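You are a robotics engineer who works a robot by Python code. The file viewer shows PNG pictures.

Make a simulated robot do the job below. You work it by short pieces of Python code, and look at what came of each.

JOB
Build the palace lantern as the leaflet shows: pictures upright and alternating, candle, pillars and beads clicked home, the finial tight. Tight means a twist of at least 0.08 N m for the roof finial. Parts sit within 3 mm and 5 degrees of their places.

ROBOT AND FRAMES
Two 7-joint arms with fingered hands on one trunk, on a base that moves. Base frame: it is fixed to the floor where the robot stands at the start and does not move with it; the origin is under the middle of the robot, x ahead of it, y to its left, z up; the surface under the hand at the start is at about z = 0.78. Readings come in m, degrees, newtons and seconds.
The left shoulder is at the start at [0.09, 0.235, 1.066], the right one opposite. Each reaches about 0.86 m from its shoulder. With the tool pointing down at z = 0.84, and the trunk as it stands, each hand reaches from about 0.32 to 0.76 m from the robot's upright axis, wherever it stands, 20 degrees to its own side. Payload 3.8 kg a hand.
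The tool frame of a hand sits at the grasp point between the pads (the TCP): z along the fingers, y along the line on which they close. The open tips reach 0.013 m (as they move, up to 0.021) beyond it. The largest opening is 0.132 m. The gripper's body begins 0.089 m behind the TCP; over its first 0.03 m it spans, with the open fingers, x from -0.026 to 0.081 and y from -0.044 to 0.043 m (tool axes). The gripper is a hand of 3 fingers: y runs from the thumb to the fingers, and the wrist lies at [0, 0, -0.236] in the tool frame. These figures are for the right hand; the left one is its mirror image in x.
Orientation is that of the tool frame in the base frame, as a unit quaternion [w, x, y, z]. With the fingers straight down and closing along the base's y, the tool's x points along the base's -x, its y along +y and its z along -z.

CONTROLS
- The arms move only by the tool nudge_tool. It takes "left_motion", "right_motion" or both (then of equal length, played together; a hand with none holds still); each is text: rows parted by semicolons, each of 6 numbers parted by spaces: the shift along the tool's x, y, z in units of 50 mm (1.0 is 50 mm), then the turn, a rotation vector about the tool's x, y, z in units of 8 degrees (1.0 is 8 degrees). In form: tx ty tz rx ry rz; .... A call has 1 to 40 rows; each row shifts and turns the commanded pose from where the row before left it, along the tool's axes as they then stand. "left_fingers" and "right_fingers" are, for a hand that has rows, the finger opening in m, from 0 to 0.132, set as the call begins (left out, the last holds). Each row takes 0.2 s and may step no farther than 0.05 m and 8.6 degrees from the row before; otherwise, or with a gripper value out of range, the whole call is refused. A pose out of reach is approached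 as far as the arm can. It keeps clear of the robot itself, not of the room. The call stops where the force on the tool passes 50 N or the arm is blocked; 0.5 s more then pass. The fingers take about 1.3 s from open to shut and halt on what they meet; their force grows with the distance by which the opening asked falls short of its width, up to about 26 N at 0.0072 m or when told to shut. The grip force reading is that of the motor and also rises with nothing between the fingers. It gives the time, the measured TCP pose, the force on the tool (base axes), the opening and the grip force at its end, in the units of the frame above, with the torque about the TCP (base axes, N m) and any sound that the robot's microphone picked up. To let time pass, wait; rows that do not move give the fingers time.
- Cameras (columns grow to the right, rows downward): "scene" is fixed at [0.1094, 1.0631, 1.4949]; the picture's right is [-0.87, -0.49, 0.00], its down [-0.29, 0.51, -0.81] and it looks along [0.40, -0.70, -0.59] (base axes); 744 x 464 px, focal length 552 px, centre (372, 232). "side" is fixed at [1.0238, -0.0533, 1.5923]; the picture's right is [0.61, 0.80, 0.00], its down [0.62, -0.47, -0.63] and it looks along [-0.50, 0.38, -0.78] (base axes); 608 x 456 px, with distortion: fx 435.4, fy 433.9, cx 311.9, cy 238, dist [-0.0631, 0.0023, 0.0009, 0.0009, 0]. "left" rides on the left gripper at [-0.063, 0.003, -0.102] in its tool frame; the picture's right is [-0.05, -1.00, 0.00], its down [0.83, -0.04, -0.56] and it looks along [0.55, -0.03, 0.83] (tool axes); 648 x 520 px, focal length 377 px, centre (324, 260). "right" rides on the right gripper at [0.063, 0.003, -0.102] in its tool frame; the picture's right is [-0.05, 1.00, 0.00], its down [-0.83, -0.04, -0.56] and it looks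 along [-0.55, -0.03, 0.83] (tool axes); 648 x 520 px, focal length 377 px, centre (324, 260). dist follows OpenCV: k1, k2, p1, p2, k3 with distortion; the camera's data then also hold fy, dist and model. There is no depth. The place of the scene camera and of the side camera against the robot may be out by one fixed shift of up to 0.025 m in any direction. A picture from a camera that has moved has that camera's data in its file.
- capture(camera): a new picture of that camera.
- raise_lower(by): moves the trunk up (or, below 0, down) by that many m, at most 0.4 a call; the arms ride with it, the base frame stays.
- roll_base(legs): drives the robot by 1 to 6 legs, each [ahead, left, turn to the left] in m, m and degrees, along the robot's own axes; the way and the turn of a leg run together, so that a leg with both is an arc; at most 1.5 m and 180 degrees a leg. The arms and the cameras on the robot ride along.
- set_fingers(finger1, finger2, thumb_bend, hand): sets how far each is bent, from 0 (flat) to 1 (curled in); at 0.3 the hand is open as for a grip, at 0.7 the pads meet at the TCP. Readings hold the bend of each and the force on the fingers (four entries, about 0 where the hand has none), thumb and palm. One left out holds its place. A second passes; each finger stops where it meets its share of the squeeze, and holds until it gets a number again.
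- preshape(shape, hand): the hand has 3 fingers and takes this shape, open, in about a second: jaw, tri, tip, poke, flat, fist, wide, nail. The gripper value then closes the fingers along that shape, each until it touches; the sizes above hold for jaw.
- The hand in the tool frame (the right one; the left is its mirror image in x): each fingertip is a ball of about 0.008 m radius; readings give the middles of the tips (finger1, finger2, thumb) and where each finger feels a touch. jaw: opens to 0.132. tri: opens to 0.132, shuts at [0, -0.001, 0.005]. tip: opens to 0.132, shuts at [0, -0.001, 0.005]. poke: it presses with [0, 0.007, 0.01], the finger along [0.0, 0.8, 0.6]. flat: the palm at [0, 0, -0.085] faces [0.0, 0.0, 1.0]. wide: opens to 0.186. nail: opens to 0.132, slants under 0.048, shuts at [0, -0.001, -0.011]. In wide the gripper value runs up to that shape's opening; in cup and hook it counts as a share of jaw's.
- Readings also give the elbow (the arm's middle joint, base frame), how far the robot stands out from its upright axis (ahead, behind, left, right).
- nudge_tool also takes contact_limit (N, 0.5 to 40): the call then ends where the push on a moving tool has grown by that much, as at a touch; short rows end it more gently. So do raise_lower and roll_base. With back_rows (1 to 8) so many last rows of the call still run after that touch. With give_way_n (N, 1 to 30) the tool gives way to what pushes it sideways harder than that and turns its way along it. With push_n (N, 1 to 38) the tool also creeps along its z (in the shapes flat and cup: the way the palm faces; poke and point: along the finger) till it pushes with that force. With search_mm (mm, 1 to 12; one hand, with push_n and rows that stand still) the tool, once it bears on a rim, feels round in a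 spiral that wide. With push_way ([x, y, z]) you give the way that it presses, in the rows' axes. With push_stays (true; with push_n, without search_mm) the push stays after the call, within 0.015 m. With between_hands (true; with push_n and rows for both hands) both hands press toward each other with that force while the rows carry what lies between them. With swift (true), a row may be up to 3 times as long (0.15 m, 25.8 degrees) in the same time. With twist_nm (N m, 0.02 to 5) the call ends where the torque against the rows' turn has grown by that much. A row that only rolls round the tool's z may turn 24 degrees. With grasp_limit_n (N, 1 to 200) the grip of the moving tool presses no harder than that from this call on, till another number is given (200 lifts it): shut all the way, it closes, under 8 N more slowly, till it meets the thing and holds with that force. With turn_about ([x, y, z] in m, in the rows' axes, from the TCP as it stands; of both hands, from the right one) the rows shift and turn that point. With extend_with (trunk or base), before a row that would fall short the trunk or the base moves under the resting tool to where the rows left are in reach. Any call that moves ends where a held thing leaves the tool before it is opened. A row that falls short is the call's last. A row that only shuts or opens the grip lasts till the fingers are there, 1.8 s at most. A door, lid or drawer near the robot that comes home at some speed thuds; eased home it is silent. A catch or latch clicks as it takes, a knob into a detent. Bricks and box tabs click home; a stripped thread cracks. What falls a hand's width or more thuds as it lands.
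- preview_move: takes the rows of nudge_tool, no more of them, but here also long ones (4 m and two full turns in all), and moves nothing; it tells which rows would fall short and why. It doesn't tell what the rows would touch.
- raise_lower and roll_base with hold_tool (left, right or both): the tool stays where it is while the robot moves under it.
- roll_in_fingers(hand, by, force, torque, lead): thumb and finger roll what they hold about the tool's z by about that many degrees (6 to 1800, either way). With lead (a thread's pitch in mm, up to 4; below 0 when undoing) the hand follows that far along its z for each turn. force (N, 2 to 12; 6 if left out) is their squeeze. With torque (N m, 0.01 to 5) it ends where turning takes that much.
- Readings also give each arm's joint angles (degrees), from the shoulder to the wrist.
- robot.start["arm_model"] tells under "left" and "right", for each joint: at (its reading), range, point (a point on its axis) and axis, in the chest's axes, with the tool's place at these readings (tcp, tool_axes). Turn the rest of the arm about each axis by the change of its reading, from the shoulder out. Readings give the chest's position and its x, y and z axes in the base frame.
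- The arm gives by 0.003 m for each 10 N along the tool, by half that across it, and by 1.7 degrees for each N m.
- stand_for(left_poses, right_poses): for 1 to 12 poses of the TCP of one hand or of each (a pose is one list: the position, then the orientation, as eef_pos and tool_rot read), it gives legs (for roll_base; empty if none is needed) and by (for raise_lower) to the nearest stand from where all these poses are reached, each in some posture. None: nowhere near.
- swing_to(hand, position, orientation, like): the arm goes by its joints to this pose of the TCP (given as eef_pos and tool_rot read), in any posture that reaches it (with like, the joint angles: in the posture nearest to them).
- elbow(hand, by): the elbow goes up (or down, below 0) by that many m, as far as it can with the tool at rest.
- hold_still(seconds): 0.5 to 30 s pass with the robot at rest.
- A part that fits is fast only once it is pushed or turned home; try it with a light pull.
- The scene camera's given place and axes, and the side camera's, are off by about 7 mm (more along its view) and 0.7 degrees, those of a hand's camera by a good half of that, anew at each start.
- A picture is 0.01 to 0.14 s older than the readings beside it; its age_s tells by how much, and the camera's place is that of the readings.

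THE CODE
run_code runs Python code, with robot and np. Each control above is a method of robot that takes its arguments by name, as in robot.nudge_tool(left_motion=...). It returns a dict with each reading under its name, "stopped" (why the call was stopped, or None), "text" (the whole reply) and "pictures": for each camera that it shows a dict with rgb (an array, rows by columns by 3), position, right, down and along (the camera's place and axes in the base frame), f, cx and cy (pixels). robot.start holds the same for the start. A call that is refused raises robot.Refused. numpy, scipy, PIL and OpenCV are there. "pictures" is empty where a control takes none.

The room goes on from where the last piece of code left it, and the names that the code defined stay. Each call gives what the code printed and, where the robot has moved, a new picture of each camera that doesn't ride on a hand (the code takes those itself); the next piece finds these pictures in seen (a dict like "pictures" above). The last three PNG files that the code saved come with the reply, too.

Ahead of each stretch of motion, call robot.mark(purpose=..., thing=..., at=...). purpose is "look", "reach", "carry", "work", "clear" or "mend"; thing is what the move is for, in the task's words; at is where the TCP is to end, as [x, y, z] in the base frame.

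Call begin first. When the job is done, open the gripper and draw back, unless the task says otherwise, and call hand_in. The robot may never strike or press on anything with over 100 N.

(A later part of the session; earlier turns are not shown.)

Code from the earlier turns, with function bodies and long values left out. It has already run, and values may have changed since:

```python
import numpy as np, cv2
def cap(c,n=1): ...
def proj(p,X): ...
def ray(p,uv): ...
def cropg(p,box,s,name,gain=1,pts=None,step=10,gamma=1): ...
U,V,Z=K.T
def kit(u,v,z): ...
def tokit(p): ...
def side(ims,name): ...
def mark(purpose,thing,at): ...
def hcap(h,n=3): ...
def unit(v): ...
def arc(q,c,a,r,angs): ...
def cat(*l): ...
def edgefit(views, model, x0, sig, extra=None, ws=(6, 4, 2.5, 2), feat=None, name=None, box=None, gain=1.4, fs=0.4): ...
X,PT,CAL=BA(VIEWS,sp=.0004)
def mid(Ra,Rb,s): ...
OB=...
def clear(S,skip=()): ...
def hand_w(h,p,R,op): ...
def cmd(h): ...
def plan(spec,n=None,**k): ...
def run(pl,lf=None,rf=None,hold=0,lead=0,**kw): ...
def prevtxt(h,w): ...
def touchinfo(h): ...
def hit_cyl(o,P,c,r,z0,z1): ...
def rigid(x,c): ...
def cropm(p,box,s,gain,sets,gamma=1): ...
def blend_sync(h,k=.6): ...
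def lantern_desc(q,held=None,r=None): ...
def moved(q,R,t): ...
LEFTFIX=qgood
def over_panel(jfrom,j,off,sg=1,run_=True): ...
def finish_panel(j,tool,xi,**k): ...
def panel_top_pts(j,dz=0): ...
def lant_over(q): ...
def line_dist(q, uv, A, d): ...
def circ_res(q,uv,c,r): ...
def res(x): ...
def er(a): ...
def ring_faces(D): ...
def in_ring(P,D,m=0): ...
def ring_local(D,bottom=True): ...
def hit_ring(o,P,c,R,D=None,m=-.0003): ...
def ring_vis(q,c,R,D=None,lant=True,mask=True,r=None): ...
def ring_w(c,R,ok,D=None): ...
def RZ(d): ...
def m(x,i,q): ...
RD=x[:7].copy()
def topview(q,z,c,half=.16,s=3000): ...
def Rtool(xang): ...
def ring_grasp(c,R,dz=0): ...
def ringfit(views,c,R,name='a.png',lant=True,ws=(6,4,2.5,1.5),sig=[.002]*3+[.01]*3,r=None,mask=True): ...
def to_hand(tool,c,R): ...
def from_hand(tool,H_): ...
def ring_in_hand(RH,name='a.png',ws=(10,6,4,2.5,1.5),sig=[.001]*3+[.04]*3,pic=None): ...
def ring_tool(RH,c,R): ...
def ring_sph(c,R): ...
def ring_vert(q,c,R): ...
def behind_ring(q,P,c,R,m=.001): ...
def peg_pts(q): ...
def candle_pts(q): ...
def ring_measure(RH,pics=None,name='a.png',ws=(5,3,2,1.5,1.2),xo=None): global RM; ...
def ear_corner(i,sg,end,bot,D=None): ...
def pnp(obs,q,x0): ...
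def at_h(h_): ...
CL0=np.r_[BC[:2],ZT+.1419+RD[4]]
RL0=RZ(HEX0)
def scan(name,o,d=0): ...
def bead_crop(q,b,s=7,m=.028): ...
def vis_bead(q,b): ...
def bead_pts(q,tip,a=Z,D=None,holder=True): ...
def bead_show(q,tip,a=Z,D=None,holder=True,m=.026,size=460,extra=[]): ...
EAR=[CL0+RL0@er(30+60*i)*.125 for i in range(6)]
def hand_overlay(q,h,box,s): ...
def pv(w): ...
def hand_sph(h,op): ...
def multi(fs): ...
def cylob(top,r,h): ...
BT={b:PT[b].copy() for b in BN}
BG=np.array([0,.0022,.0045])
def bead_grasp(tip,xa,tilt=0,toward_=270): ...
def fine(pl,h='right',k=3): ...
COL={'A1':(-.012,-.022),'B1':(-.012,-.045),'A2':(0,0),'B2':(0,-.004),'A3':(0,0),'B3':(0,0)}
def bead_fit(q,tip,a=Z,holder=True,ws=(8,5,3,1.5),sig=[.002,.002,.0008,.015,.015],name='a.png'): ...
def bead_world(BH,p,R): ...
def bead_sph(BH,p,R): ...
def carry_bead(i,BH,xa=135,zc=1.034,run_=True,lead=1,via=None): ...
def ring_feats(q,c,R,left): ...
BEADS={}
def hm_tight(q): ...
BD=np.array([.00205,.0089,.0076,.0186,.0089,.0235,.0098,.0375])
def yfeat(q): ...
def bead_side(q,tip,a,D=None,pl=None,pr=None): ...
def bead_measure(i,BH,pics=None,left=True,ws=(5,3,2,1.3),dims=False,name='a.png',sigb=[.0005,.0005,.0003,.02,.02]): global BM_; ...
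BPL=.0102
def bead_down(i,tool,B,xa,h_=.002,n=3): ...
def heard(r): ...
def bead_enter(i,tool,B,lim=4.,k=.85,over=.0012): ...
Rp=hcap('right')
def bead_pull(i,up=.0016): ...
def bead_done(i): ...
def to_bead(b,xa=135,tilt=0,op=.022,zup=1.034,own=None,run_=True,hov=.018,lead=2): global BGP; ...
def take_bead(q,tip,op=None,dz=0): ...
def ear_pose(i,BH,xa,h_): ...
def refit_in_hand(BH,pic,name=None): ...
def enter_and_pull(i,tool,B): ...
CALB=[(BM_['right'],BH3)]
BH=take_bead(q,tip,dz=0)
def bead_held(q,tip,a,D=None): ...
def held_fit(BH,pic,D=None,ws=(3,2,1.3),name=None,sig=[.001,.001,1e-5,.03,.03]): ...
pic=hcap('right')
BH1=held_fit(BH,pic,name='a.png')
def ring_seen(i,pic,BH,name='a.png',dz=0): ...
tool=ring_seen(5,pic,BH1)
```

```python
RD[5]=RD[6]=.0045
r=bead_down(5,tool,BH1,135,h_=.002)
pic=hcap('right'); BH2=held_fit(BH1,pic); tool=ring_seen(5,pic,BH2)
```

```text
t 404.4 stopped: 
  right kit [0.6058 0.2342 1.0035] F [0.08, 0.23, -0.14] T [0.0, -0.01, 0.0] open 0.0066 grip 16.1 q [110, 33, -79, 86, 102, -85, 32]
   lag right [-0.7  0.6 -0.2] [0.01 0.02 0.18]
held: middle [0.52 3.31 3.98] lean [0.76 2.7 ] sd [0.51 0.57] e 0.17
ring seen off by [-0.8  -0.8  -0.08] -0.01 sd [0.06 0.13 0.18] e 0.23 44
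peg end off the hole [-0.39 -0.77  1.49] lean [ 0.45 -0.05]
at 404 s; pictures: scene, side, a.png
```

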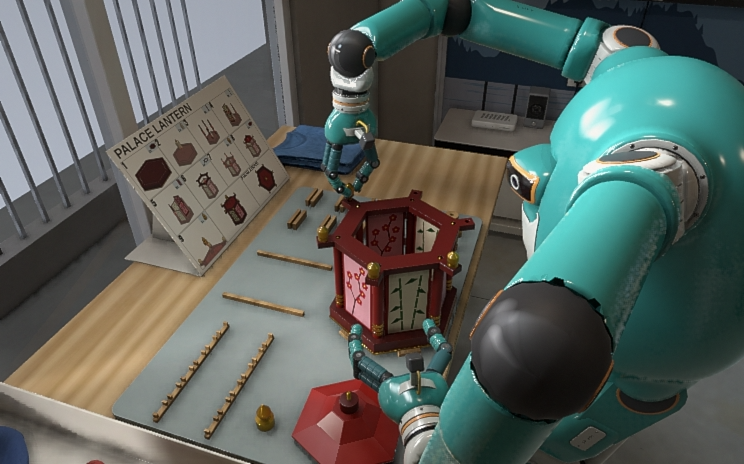

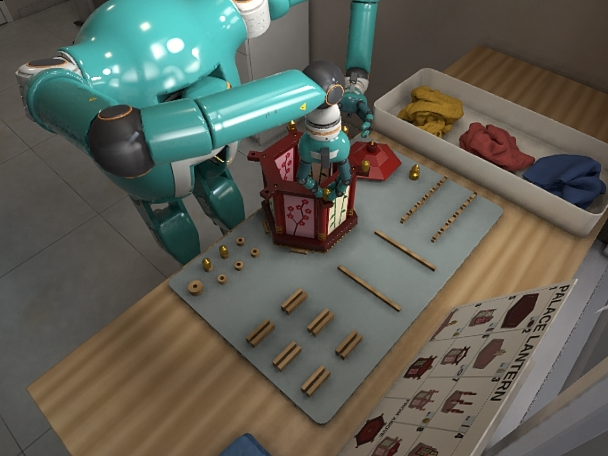

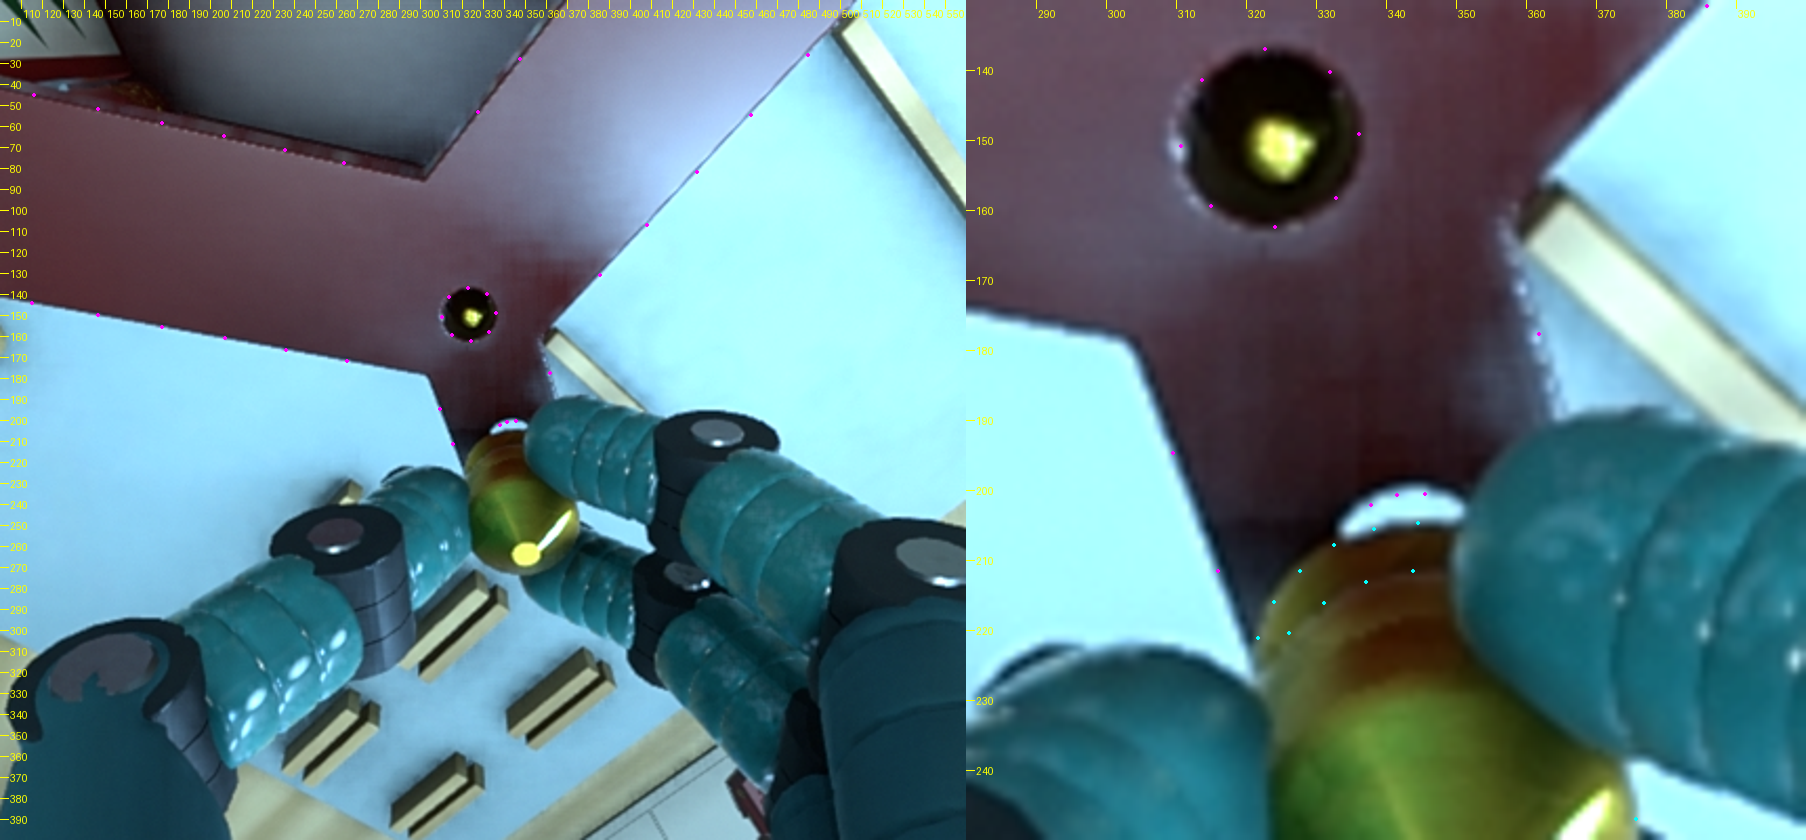

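```python
def bead_pull(i,up=.0016):
    L0_=hcap('left'); R0_=hcap('right'); blend_sync('right',.5); pc,Rc=cmd('right')
    r=run({'right':[(pc+Z*up*s,Rc) for s in (.5,1)]},hold=2); L1_=hcap('left'); R1_=hcap('right'); print(heard(r))
    ql=dict(LEFTFIX); u0=proj(ql,(EAR[i]+Z*.002)[None])[0]; r_=.05*377/((EAR[i]-ql['position'])@ql['along']); bx=(int(u0[0]-r_),max(int(u0[1]-r_*.6),0),int(u0[0]+r_),int(u0[1]+r_*.6))
    side([cropg(p,bx,900/(2*r_),None,2) for p in (L0_,L1_)],'a.png'); side([cropg(p,(260,100,420,280),5,None,1.6) for p in (R0_,R1_)],'b.png')
    return r
r=enter_and_pull(5,tool,BH2)
```

```text
t 407.0 stopped: stopped in row 9 (right hand): the force on the tool changed by as much as was asked; the commanded pose now l | heard: snap
  right kit [0.6073 0.2356 0.9945] F [0.3, 0.3, 0.6] T [-0.01, -0.03, -0.01] open 0.0066 grip 16.5 q [110, 32, -79, 86, 100, -84, 32]
   lag right [0.4 1.3 0. ] [0.01 0.02 0.18]
commanded foot height 2.5 ['heard: snap']
right open 0.0066 forces [9.2, 10.2, 0.0, 0.0, 15.1, 0.0] 
 tips [[11.9, 12.0, 4.4], [-12.4, 10.3, 5.6], [-1.0, -11.4, 4.1]] 
 touch [[6.7, 9.3, 4.6], [-6.4, 6.5, 5.1], [0.1, -6.7, 4.3]]
pull by 0.0019
t 407.8 stopped: 
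  right kit [0.6071 0.2343 0.9955] F [0.06, 0.03, -0.69] T [-0.01, -0.04, 0.05] open 0.0066 grip 15.9 q [110, 32, -79, 86, 101, -84, 32]
   lag right [-0.  -0.6 -0.9] [0.01 0.02 0.13]
[]
at 408 s; pictures: scene, side, a.png, b.png
```

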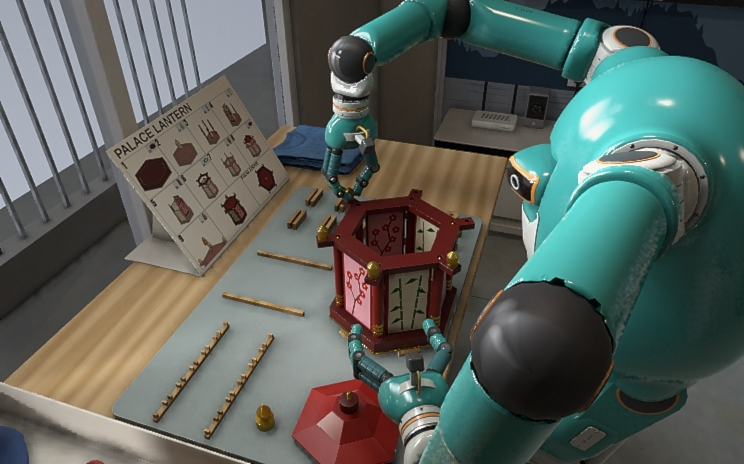

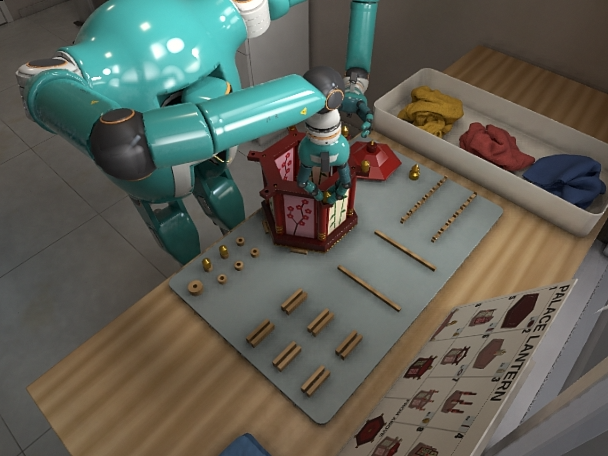

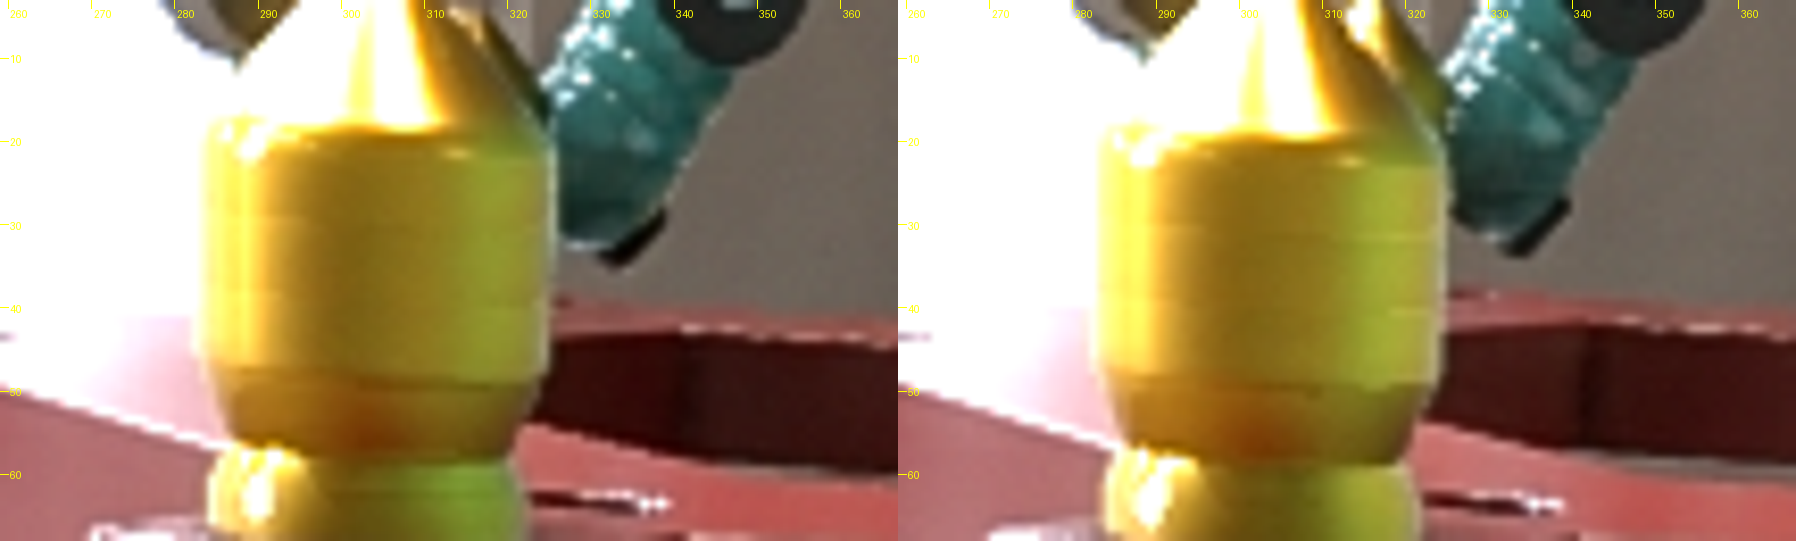

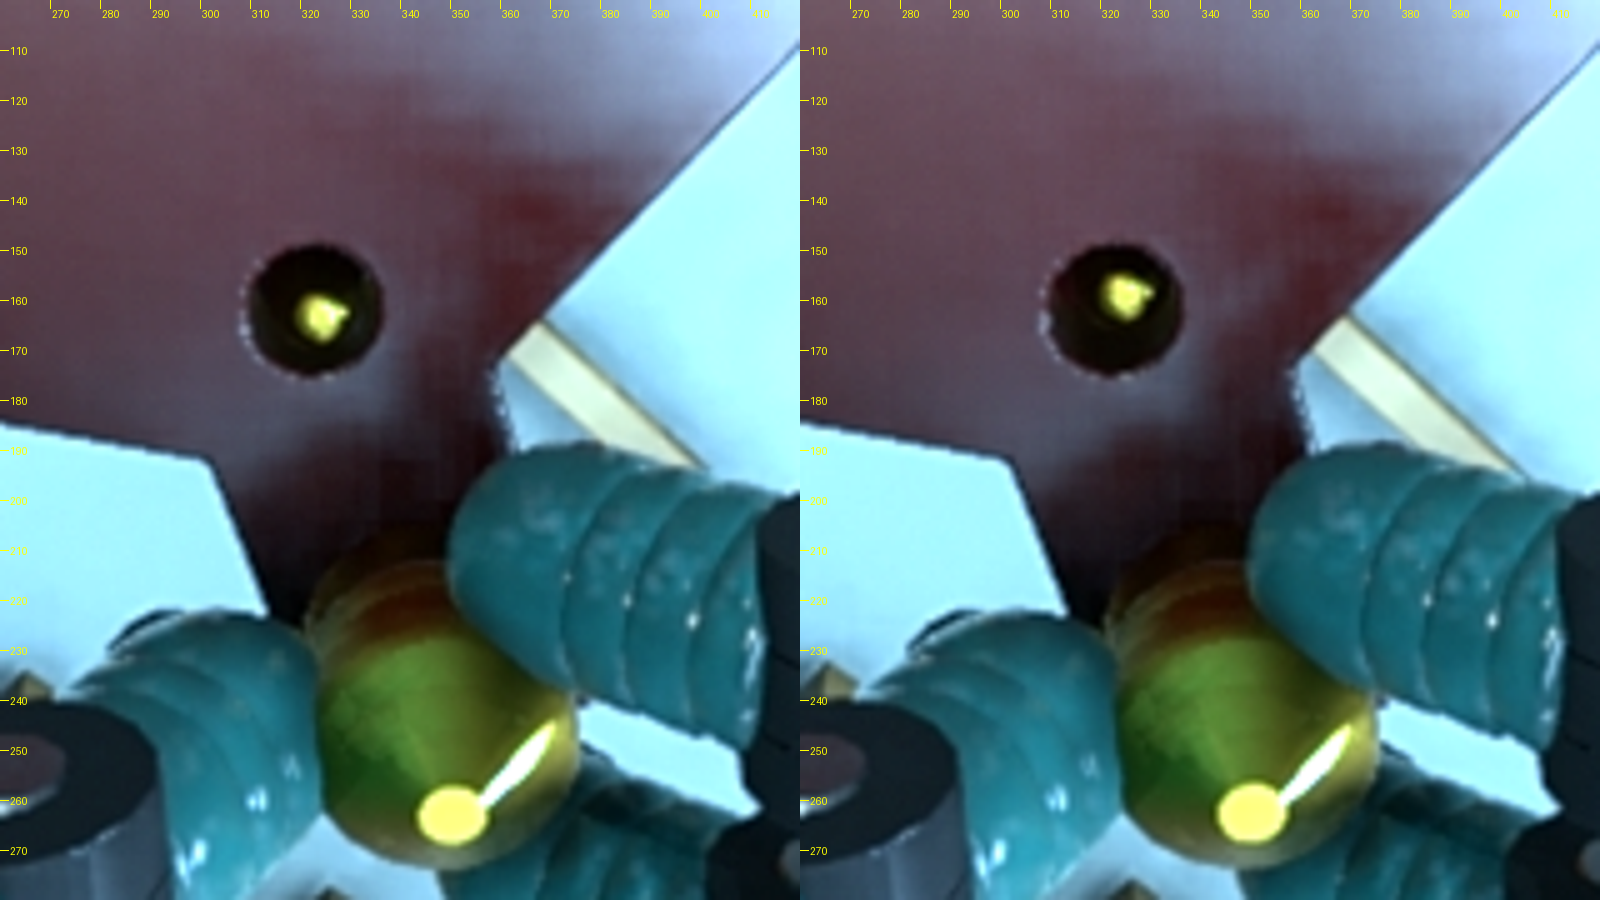

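```python
pic=hcap('right'); Bx=held_fit(BH2,pic); t_=ring_seen(5,pic,Bx,dz=.001)
Sd=CAL('side',cap('side',8)); u0=proj(Sd,EAR[5][None])[0]; cropg(Sd,(int(u0[0]-25),int(u0[1]-30),int(u0[0]+25),int(u0[1]+20)),14,'b.png',1.6)
```

```text
held: middle [0.55 3.36 3.98] lean [2.6 2.1] sd [0.55 0.59] e 0.11
ring seen off by [ 0.81 -2.14  1.56] -0.2 sd [0.08 0.18 0.25] e 0.28 34
peg end off the hole [-0.08  0.36 -8.14] lean [-1.27  0.83]
at 408 s; pictures: a.png, b.png
```

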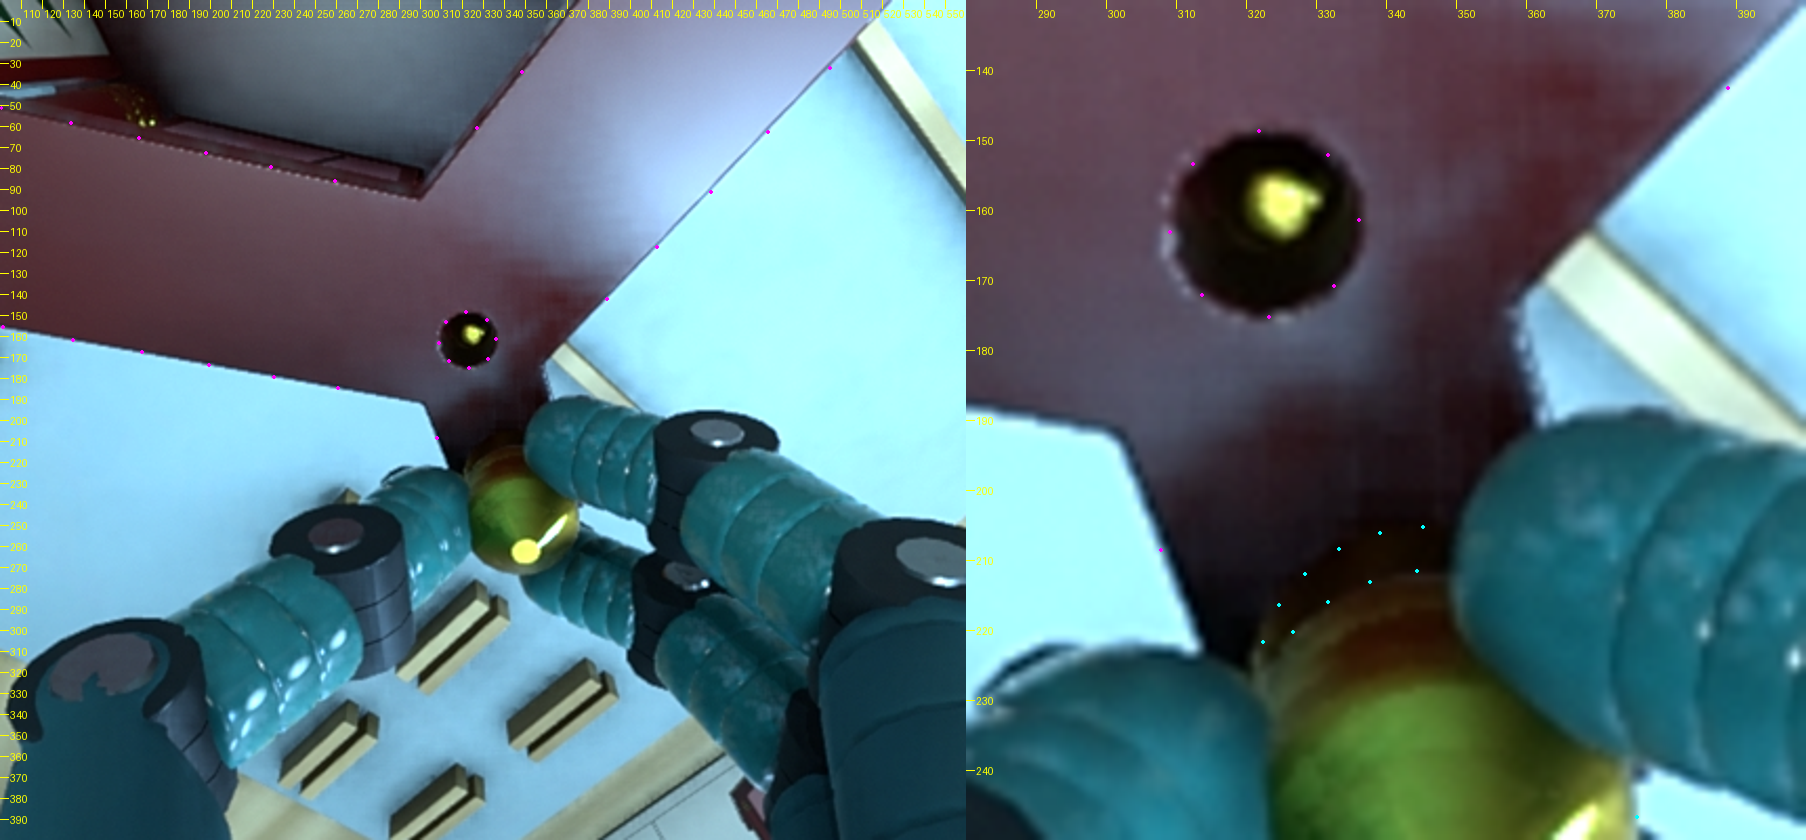

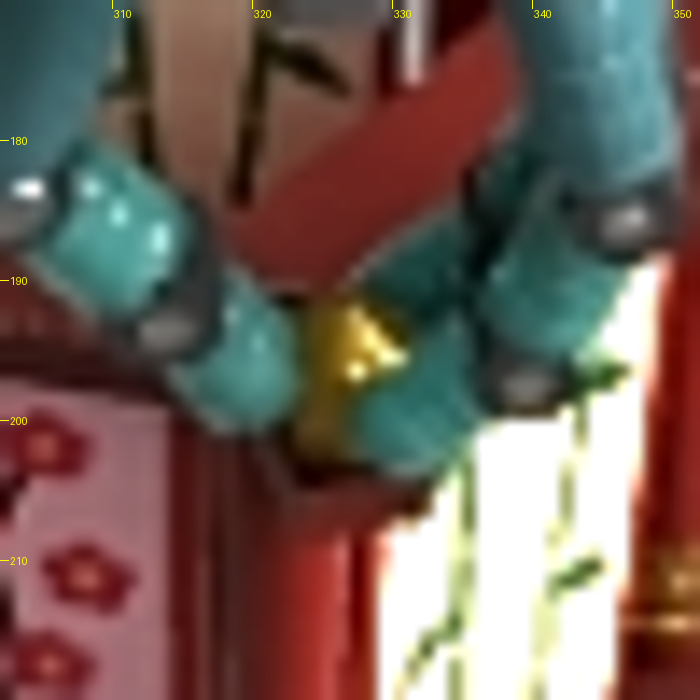

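```python
bead_done(5)
r=to_bead('A2',own=5)
q=CAL('right',hcap('right')); tip,ax=bead_fit(q,BT['A2'],sig=[.002,.002,.0001,.01,.01],name='a.png')
d=q['tool'][1].T@(tip-Z*.0128-q['tool'][0]); assert np.linalg.norm(d[:2]-BG[:2])<.005
BH=take_bead(q,tip,dz=0)
if BH is not None:
    for xa in (135,150,120): 
        try: pl=carry_bead(3,BH,xa=xa,zc=1.028,run_=False)
        except Exception as e: print(e)
```

```text
12 every row is in reach least clearance (9, 'bead5') 1
t 411.6 stopped: 
  right kit [0.433  0.0805 0.8379] F [0.9, 0.2, 0.6] T [0.02, 0.01, 0.03] open 0.0243 grip 0.1 q [88, 54, -90, 135, 73, -75, 57]
   lag right [-0.4  1.6 -2.6] [-0.11 -0.2  -0.35]
bead middle in hand [ 0.33  1.86 19.96] axis lean [1.19 0.51] sd [0.11 0.08 0.21] [0.38 0.36] e 0.2 47
t 412.7 stopped: 
  right kit [0.4335 0.0797 0.8232] F [0.4, 0.2, 0.4] T [-0.03, -0.02, -0.02] open 0.0243 grip 0.1 q [86, 53, -92, 134, 70, -74, 57]
   lag right [ 0.7  0.5 -1.8] [-0.01 -0.26 -0.35]
bead middle in hand [0.41 2.06 5.29] axis lean [ 1.   -0.11] sd [0.11 0.08 0.17] [0.33 0.29] e 0.2 47
t 414.1 stopped: 
  right kit [0.4335 0.0796 0.8233] F [0.15, 0.04, -0.05] T [0.04, -0.01, 0.0] open 0.0104 grip 12.2 q [86, 53, -92, 134, 70, -74, 57]
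right open 0.0104 forces [5.0, 5.4, 0.1, 0.0, 9.6, 0.1] 
 tips [[11.4, 11.7, 3.8], [-12.1, 12.9, 5.1], [-0.7, -12.0, 3.9]] 
 touch [[6.6, 8.1, 4.8], [-6.4, 9.0, 5.2], [-0.2, -5.4, 4.3]]
bead middle in hand [0.15 3.35 5.39] axis lean [-0.34  2.38] sd [0.11 0.15 0.17] [0.46 0.72] e 0.14 18
12 every row is in reach least clearance: bead (15, 'ring') hand (19, 'ring')
[(30, 'A3'), (37, 'A3'), (64, 'A3'), (92, 'ring'), (87, 'ring'), (78, 'ring'), (71, 'ring'), (35, 'ring'), (18, 'ring')] [(20, 'A3'), (23, 'A3'), (37, 'A3'), (51, 'ring'), (55, 'ring'), (67, 'ring'), (72, 'ring'), (67, 'ring'), (43, 'ring'), (36, 'ring'), (27, 'ring'), (21, 'ring')]
12 every row is in reach least clearance: bead (15, 'ring') hand (19, 'ring')
[(30, 'A3'), (37, 'A3'), (63, 'A3'), (92, 'ring'), (87, 'ring'), (78, 'ring'), (71, 'ring'), (35, 'ring'), (18, 'ring')] [(20, 'A3'), (23, 'A3'), (37, 'A3'), (51, 'ring'), (55, 'ring'), (69, 'ring'), (70, 'ring'), (68, 'ring'), (42, 'ring'), (36, 'ring'), (27, 'ring'), (20, 'ring')]
12 right hand would fall short: row 10 (row 10: the arm would meet the robot's body; short by 0.009 m and 0.0 degrees; the last pose is in reach with the trunk moved by -0.05 m; with extend_with the robot looks for a place from which the rows are in reach) least clearance: bead (15, 'ring') hand (19, 'ring')
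[(30, 'A3'), (37, 'A3'), (64, 'A3'), (92, 'ring'), (87, 'ring'), (78, 'ring'), (71, 'ring'), (36, 'ring'), (18, 'ring')] [(20, 'A3'), (23, 'A3'), (37, 'A3'), (51, 'ring'), (55, 'ring'), (66, 'ring'), (72, 'ring'), (66, 'ring'), (43, 'ring'), (36, 'ring'), (27, 'ring'), (21, 'ring')]
at 414 s; pictures: scene, side, a.png, c.png
```

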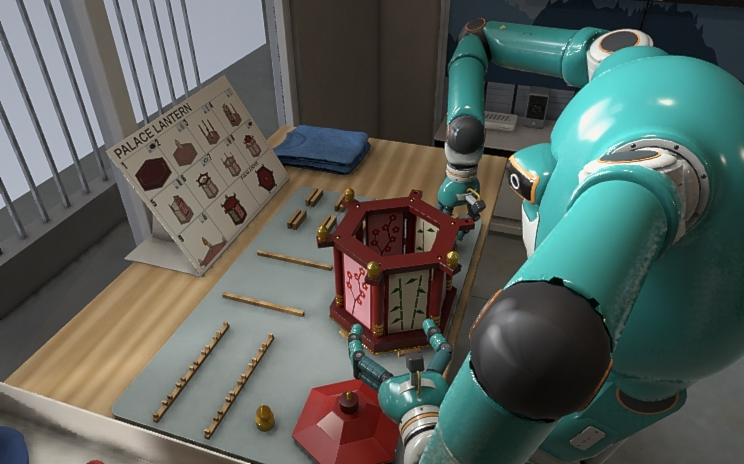

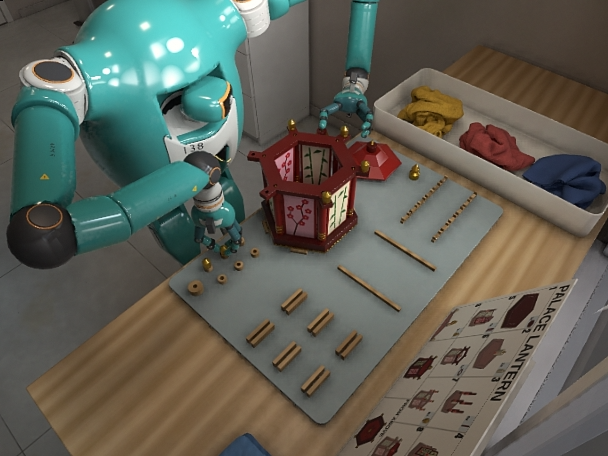

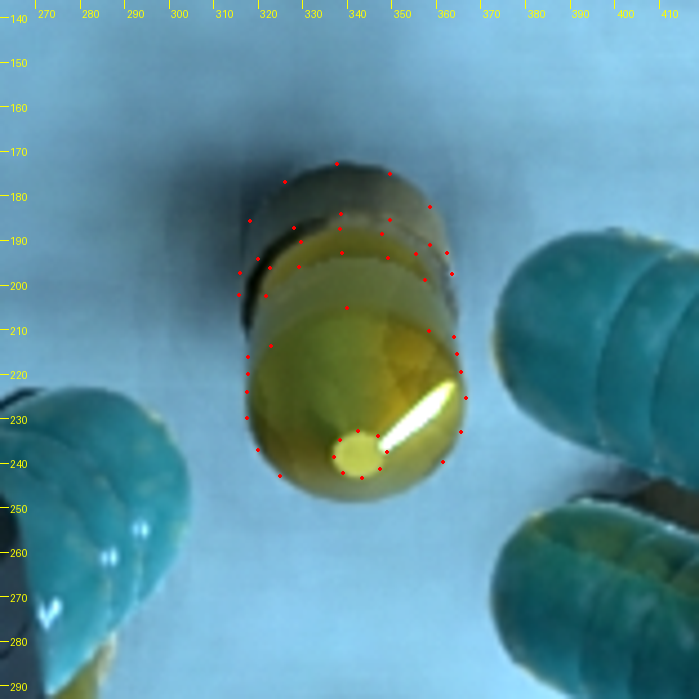

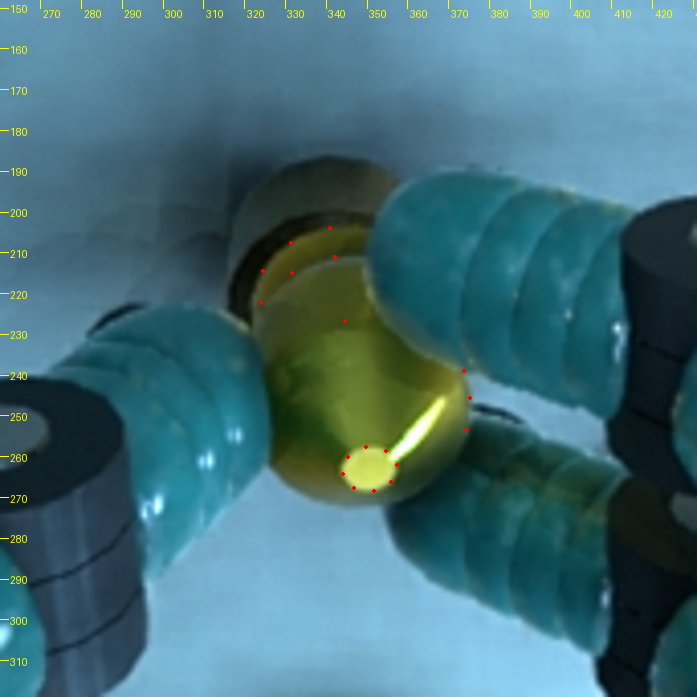

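```python
pc,Rc=cmd('right')
for xa in (135,142,150,158,165):
    pT,RT=ear_pose(3,BH,xa,0); res_=[]
    for du in (0,.005,.01,.015,.02):
        t=pv([(pc+Z*.2,Rc),(pT+Z*.04+U*.01-V*.05,RT),(pT+Z*.035,RT),(pT+Z*.014-U*du,RT),(pT-U*du,RT)]); res_.append('ok' if 'fall short' not in t else t[t.find('short by'):][:18])
    print(xa,res_)
```

```text
135 ['ok', 'ok', 'short by 0.006 m a', 'short by 0.015 m a', 'short by 0.02 m an']
142 ['ok', 'ok', 'short by 0.014 m a', 'short by 0.005 m a', 'short by 0.012 m a']
150 ['ok', 'ok', 'ok', 'short by 0.015 m a', 'short by 0.006 m a']
158 ['ok', 'ok', 'short by 0.004 m a', 'short by 0.008 m a', 'short by 0.014 m a']
165 ['ok', 'short by 0.007 m a', 'short by 0.01 m an', 'short by 0.011 m a', 'short by 0.014 m a']
at 414 s; pictures: scene, side
```

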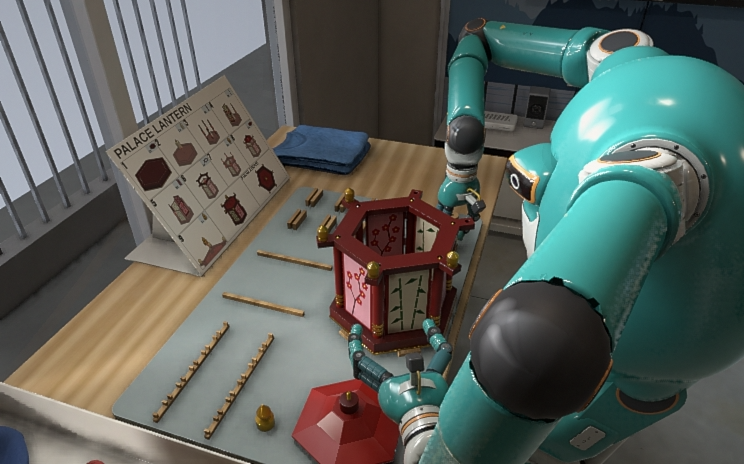

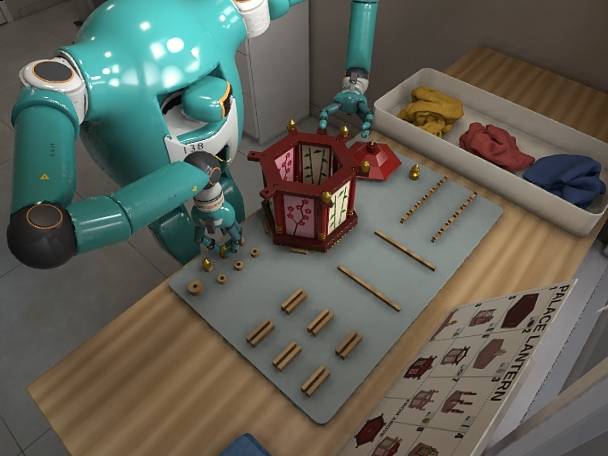

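```python
def carry_bead(i,BH,xa=135,zc=1.034,run_=True,lead=1,via=None,hv=.005):
    b=BGP[0]; pc,Rc=cmd('right'); off=kit(*COL[b],0); pT,RT=ear_pose(i,BH,xa,BPL+hv)
    top=np.r_[(pc+off)[:2],zc-.012]; nx=pT if via is None else via; d=np.linalg.norm((nx-top)[:2]); m=top+(nx-top)*min(.45,.05/d); m[2]=zc+.002
    w=[(pc+Z*.018,Rc,.012),(pc+off*.8+Z*.07,Rc),(np.r_[top[:2],zc-.02],mid(Rc,RT,.6)),(m,mid(Rc,RT,.8))]+([(np.r_[via[:2],zc],RT)] if via is not None else [])+[(np.r_[pT[:2],zc-.006],RT,.03),(pT,RT,.012)]
    n,t=prevtxt('right',w); pl=plan({'right':w},blend=.025); P=fine(pl)
    c1=[clear(bead_sph(BH,*a),(b,'table')) for a in P[3:] if np.linalg.norm((a[0]-pT)[:2])>.004]; c2=[clear(hand_w('right',*a,.01),(b,'table')) for a in P]
    print(n,t,'least clearance: bead',min(c1),'hand',min(c2))
    if not run_: print(c1[::3],c2[::3]); return pl
    assert 'fall short' not in t and min(c1)[0]>=7 and min(c2)[0]>=6
    mark('carry','bead',ear_pose(i,BH,xa,0)[0]); OB.pop(b,None); return run(pl,hold=2,lead=lead)
BH=(BH[0]+np.array([-.0005,0,.001]),BH[1])
r=carry_bead(3,BH,xa=148,zc=1.03,via=kit(.418,.205,1.03)); touchinfo('right')
pic=hcap('right'); BH1=held_fit(BH,pic,name='c.png'); tool=ring_seen(3,pic,BH1)
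Lp=hcap('left'); cropg(Lp,(500,0,648,100),8,'b.png',2)
```

```text
12 every row is in reach least clearance: bead (15, 'ring') hand (20, 'A3')
t 417.2 stopped: 
  right kit [0.389  0.237  1.0071] F [-0.05, 0.06, -0.05] T [-0.02, -0.01, -0.01] open 0.0101 grip 16.3 q [117, 32, -76, 126, 103, -80, 60]
   lag right [-1.1  0.7 -2.4] [ 0.07 -0.18 -0.01]
right open 0.0101 forces [7.5, 8.0, 0.1, 0.0, 13.3, 0.0] 
 tips [[12.4, 11.4, 4.1], [-12.7, 12.1, 5.6], [-0.7, -12.0, 3.9]] 
 touch [[6.6, 7.5, 3.9], [-6.8, 9.1, 5.1], [0.0, -6.0, 3.8]]
held: middle [-0.64  3.49  6.39] lean [-0.52  1.82] sd [0.62 0.51] e 0.14
ring seen off by [-0.26 -0.83 -0.24] -0.3 sd [0.2  0.17 0.23] e 0.16 40
peg end off the hole [-0.42  1.75  2.86] lean [-0.32 -0.64]
at 417 s; pictures: scene, side, c.png, a.png, b.png
```

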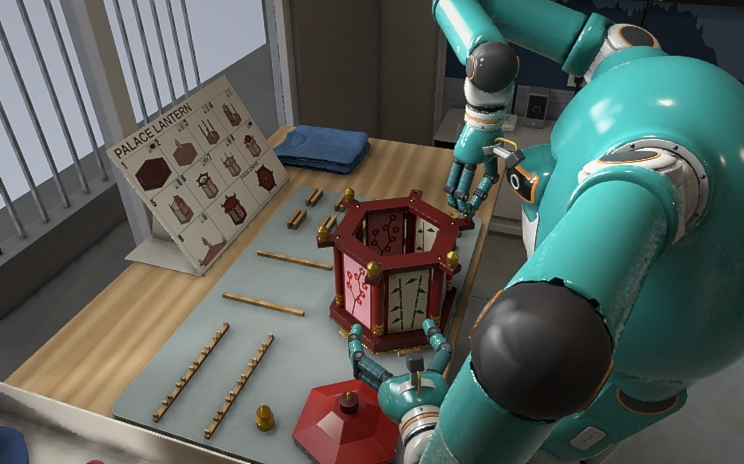

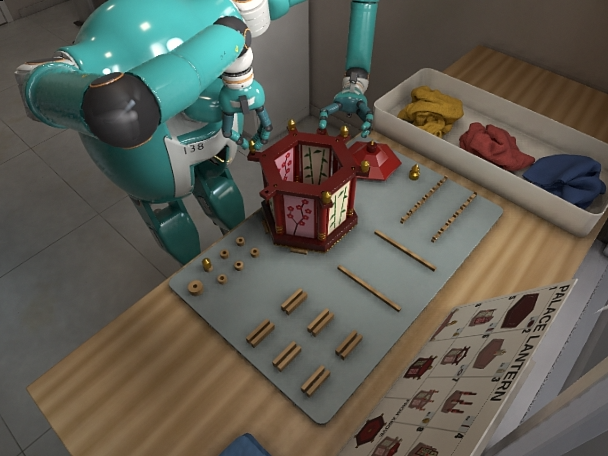

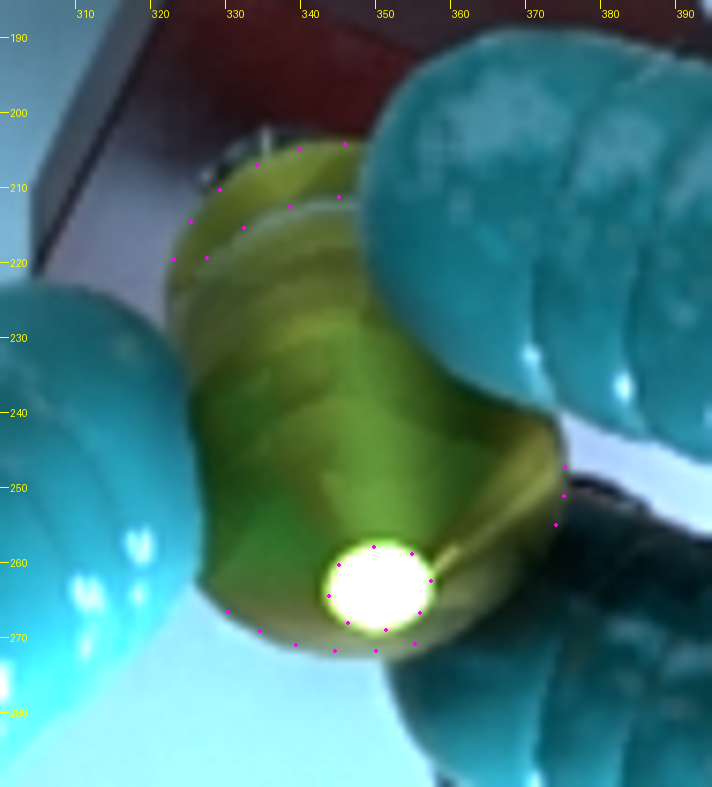

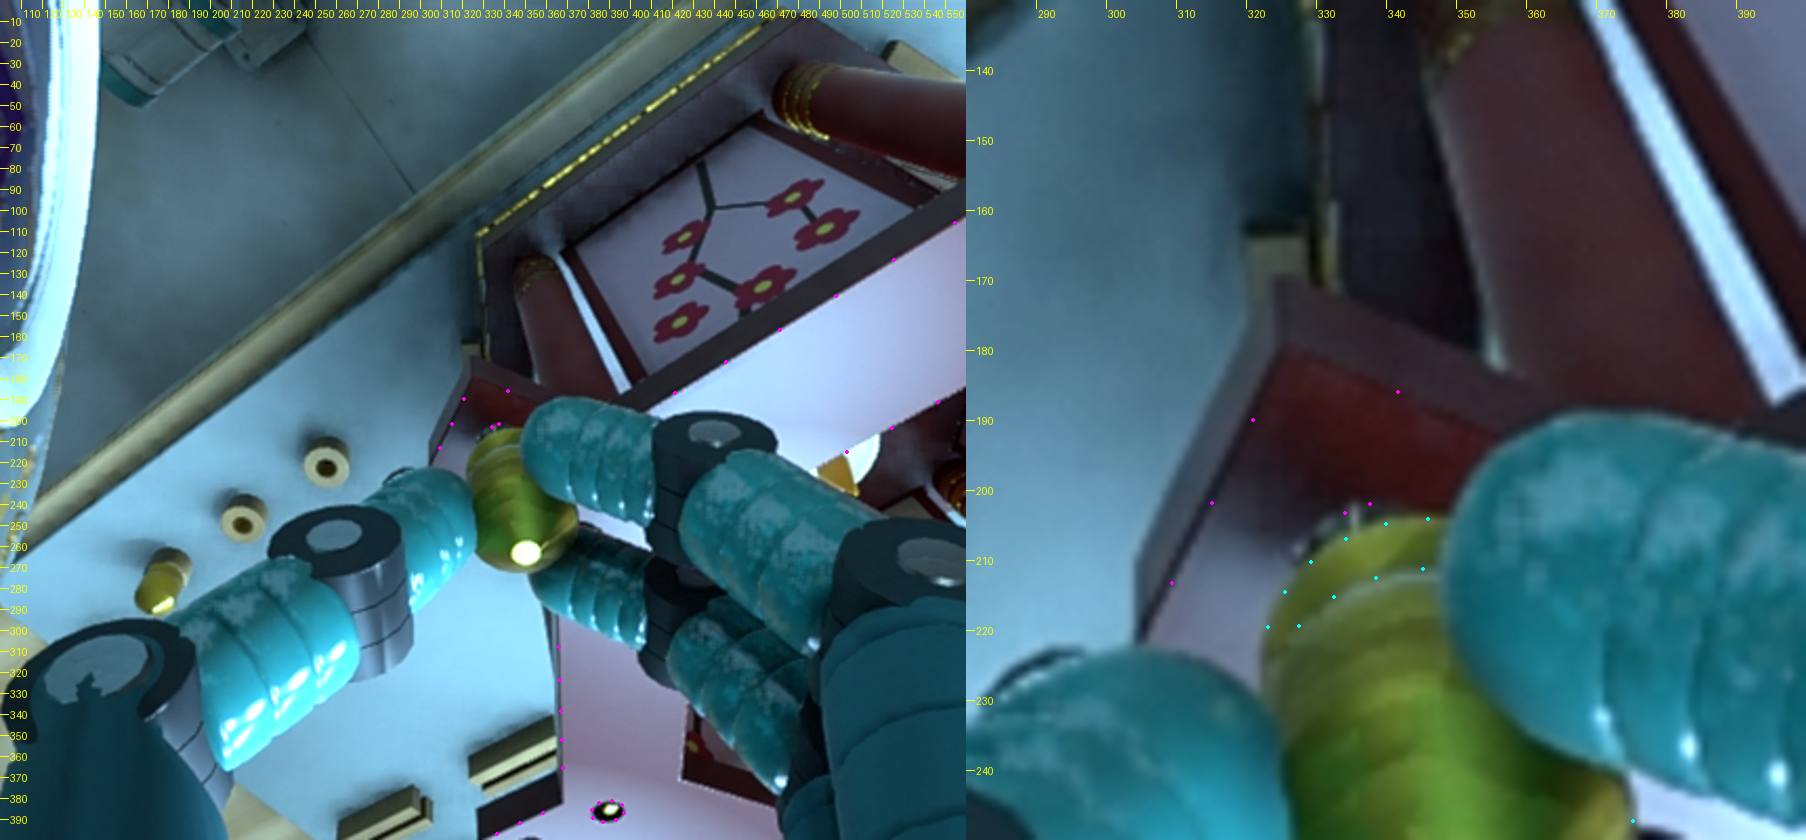

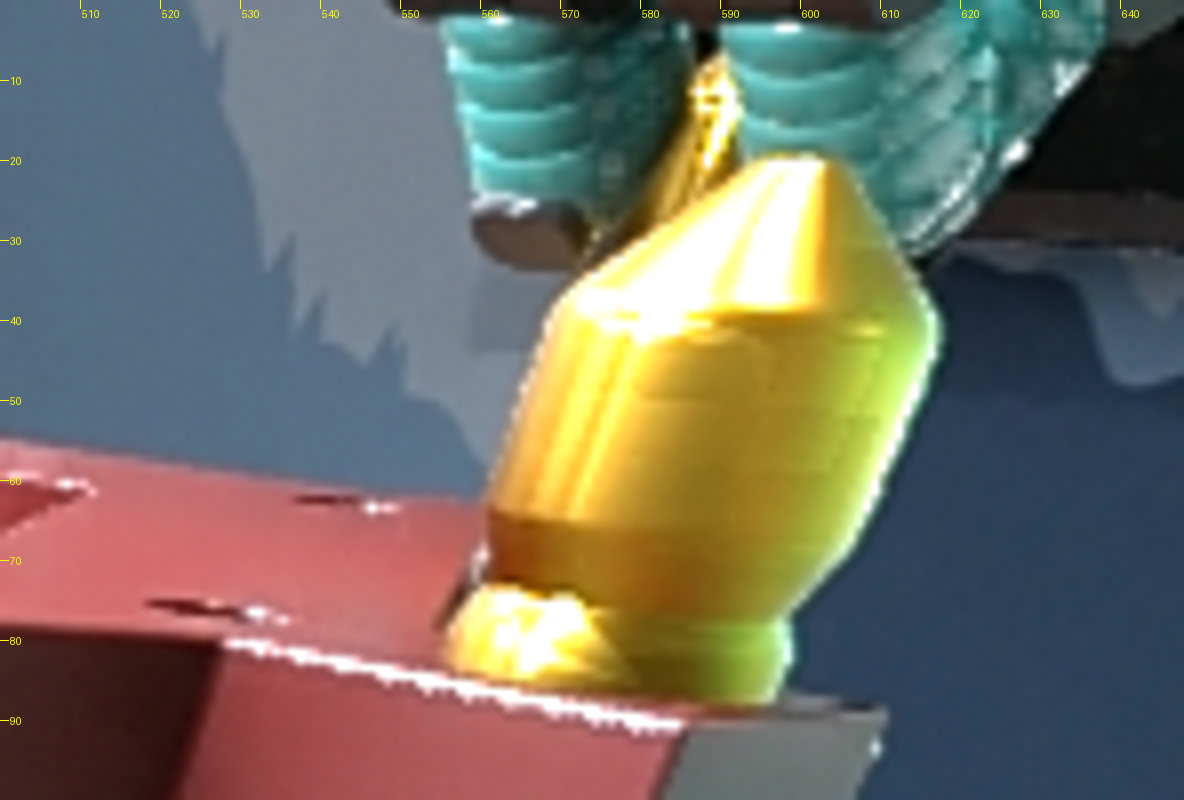

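```python
ql=dict(LEFTFIX); ql['rgb']=Lp['rgb']
def height_at(q,uv,c):
    d=ray(q,uv); d=d[1] if isinstance(d,tuple) else d; t=((c-q['position'])[:2]@d[:2])/(d[:2]@d[:2]); return (q['position']+d*t-c)
print('bead 2 tip',height_at(ql,(600,19.6),EAR[2])*1e3,'foot',height_at(ql,(576.5,85.5),EAR[2])*1e3,'held tip',height_at(ql,(590,6.9),EAR[3])*1e3)
t,a=bead_world(BH1,*tool); print('model tip',(t-EAR[3])*1e3)
r=bead_down(3,tool,BH1,148,h_=.0012)
pic=hcap('right'); BH2=held_fit(BH1,pic); tool=ring_seen(3,pic,BH2)
Lp=hcap('left'); cropg(Lp,(560,0,630,40),14,'b.png',1.5)
```

```text
bead 2 tip [ 0.6265  0.0994 25.5708] foot [-0.2187 -0.0338  0.232 ] held tip [ 5.2802  0.9692 34.0465]
model tip [-0.8549  1.2218 38.054 ]
t 418.7 stopped: 
  right kit [0.39   0.2364 1.0066] F [0.06, 0.23, -0.08] T [0.0, 0.05, 0.0] open 0.0101 grip 15.8 q [117, 32, -76, 126, 103, -80, 60]
   lag right [-0.7  1.5 -1.3] [-0.   -0.1   0.52]
held: middle [-0.63  3.54  6.39] lean [-0.57  1.65] sd [0.62 0.56] e 0.13
ring seen off by [-0.06  0.18  1.25] -0.21 sd [0.19 0.17 0.24] e 0.18 39
peg end off the hole [ 0.23 -0.08  0.81] lean [ 0.02 -0.1 ]
at 419 s; pictures: scene, side, a.png, b.png
```

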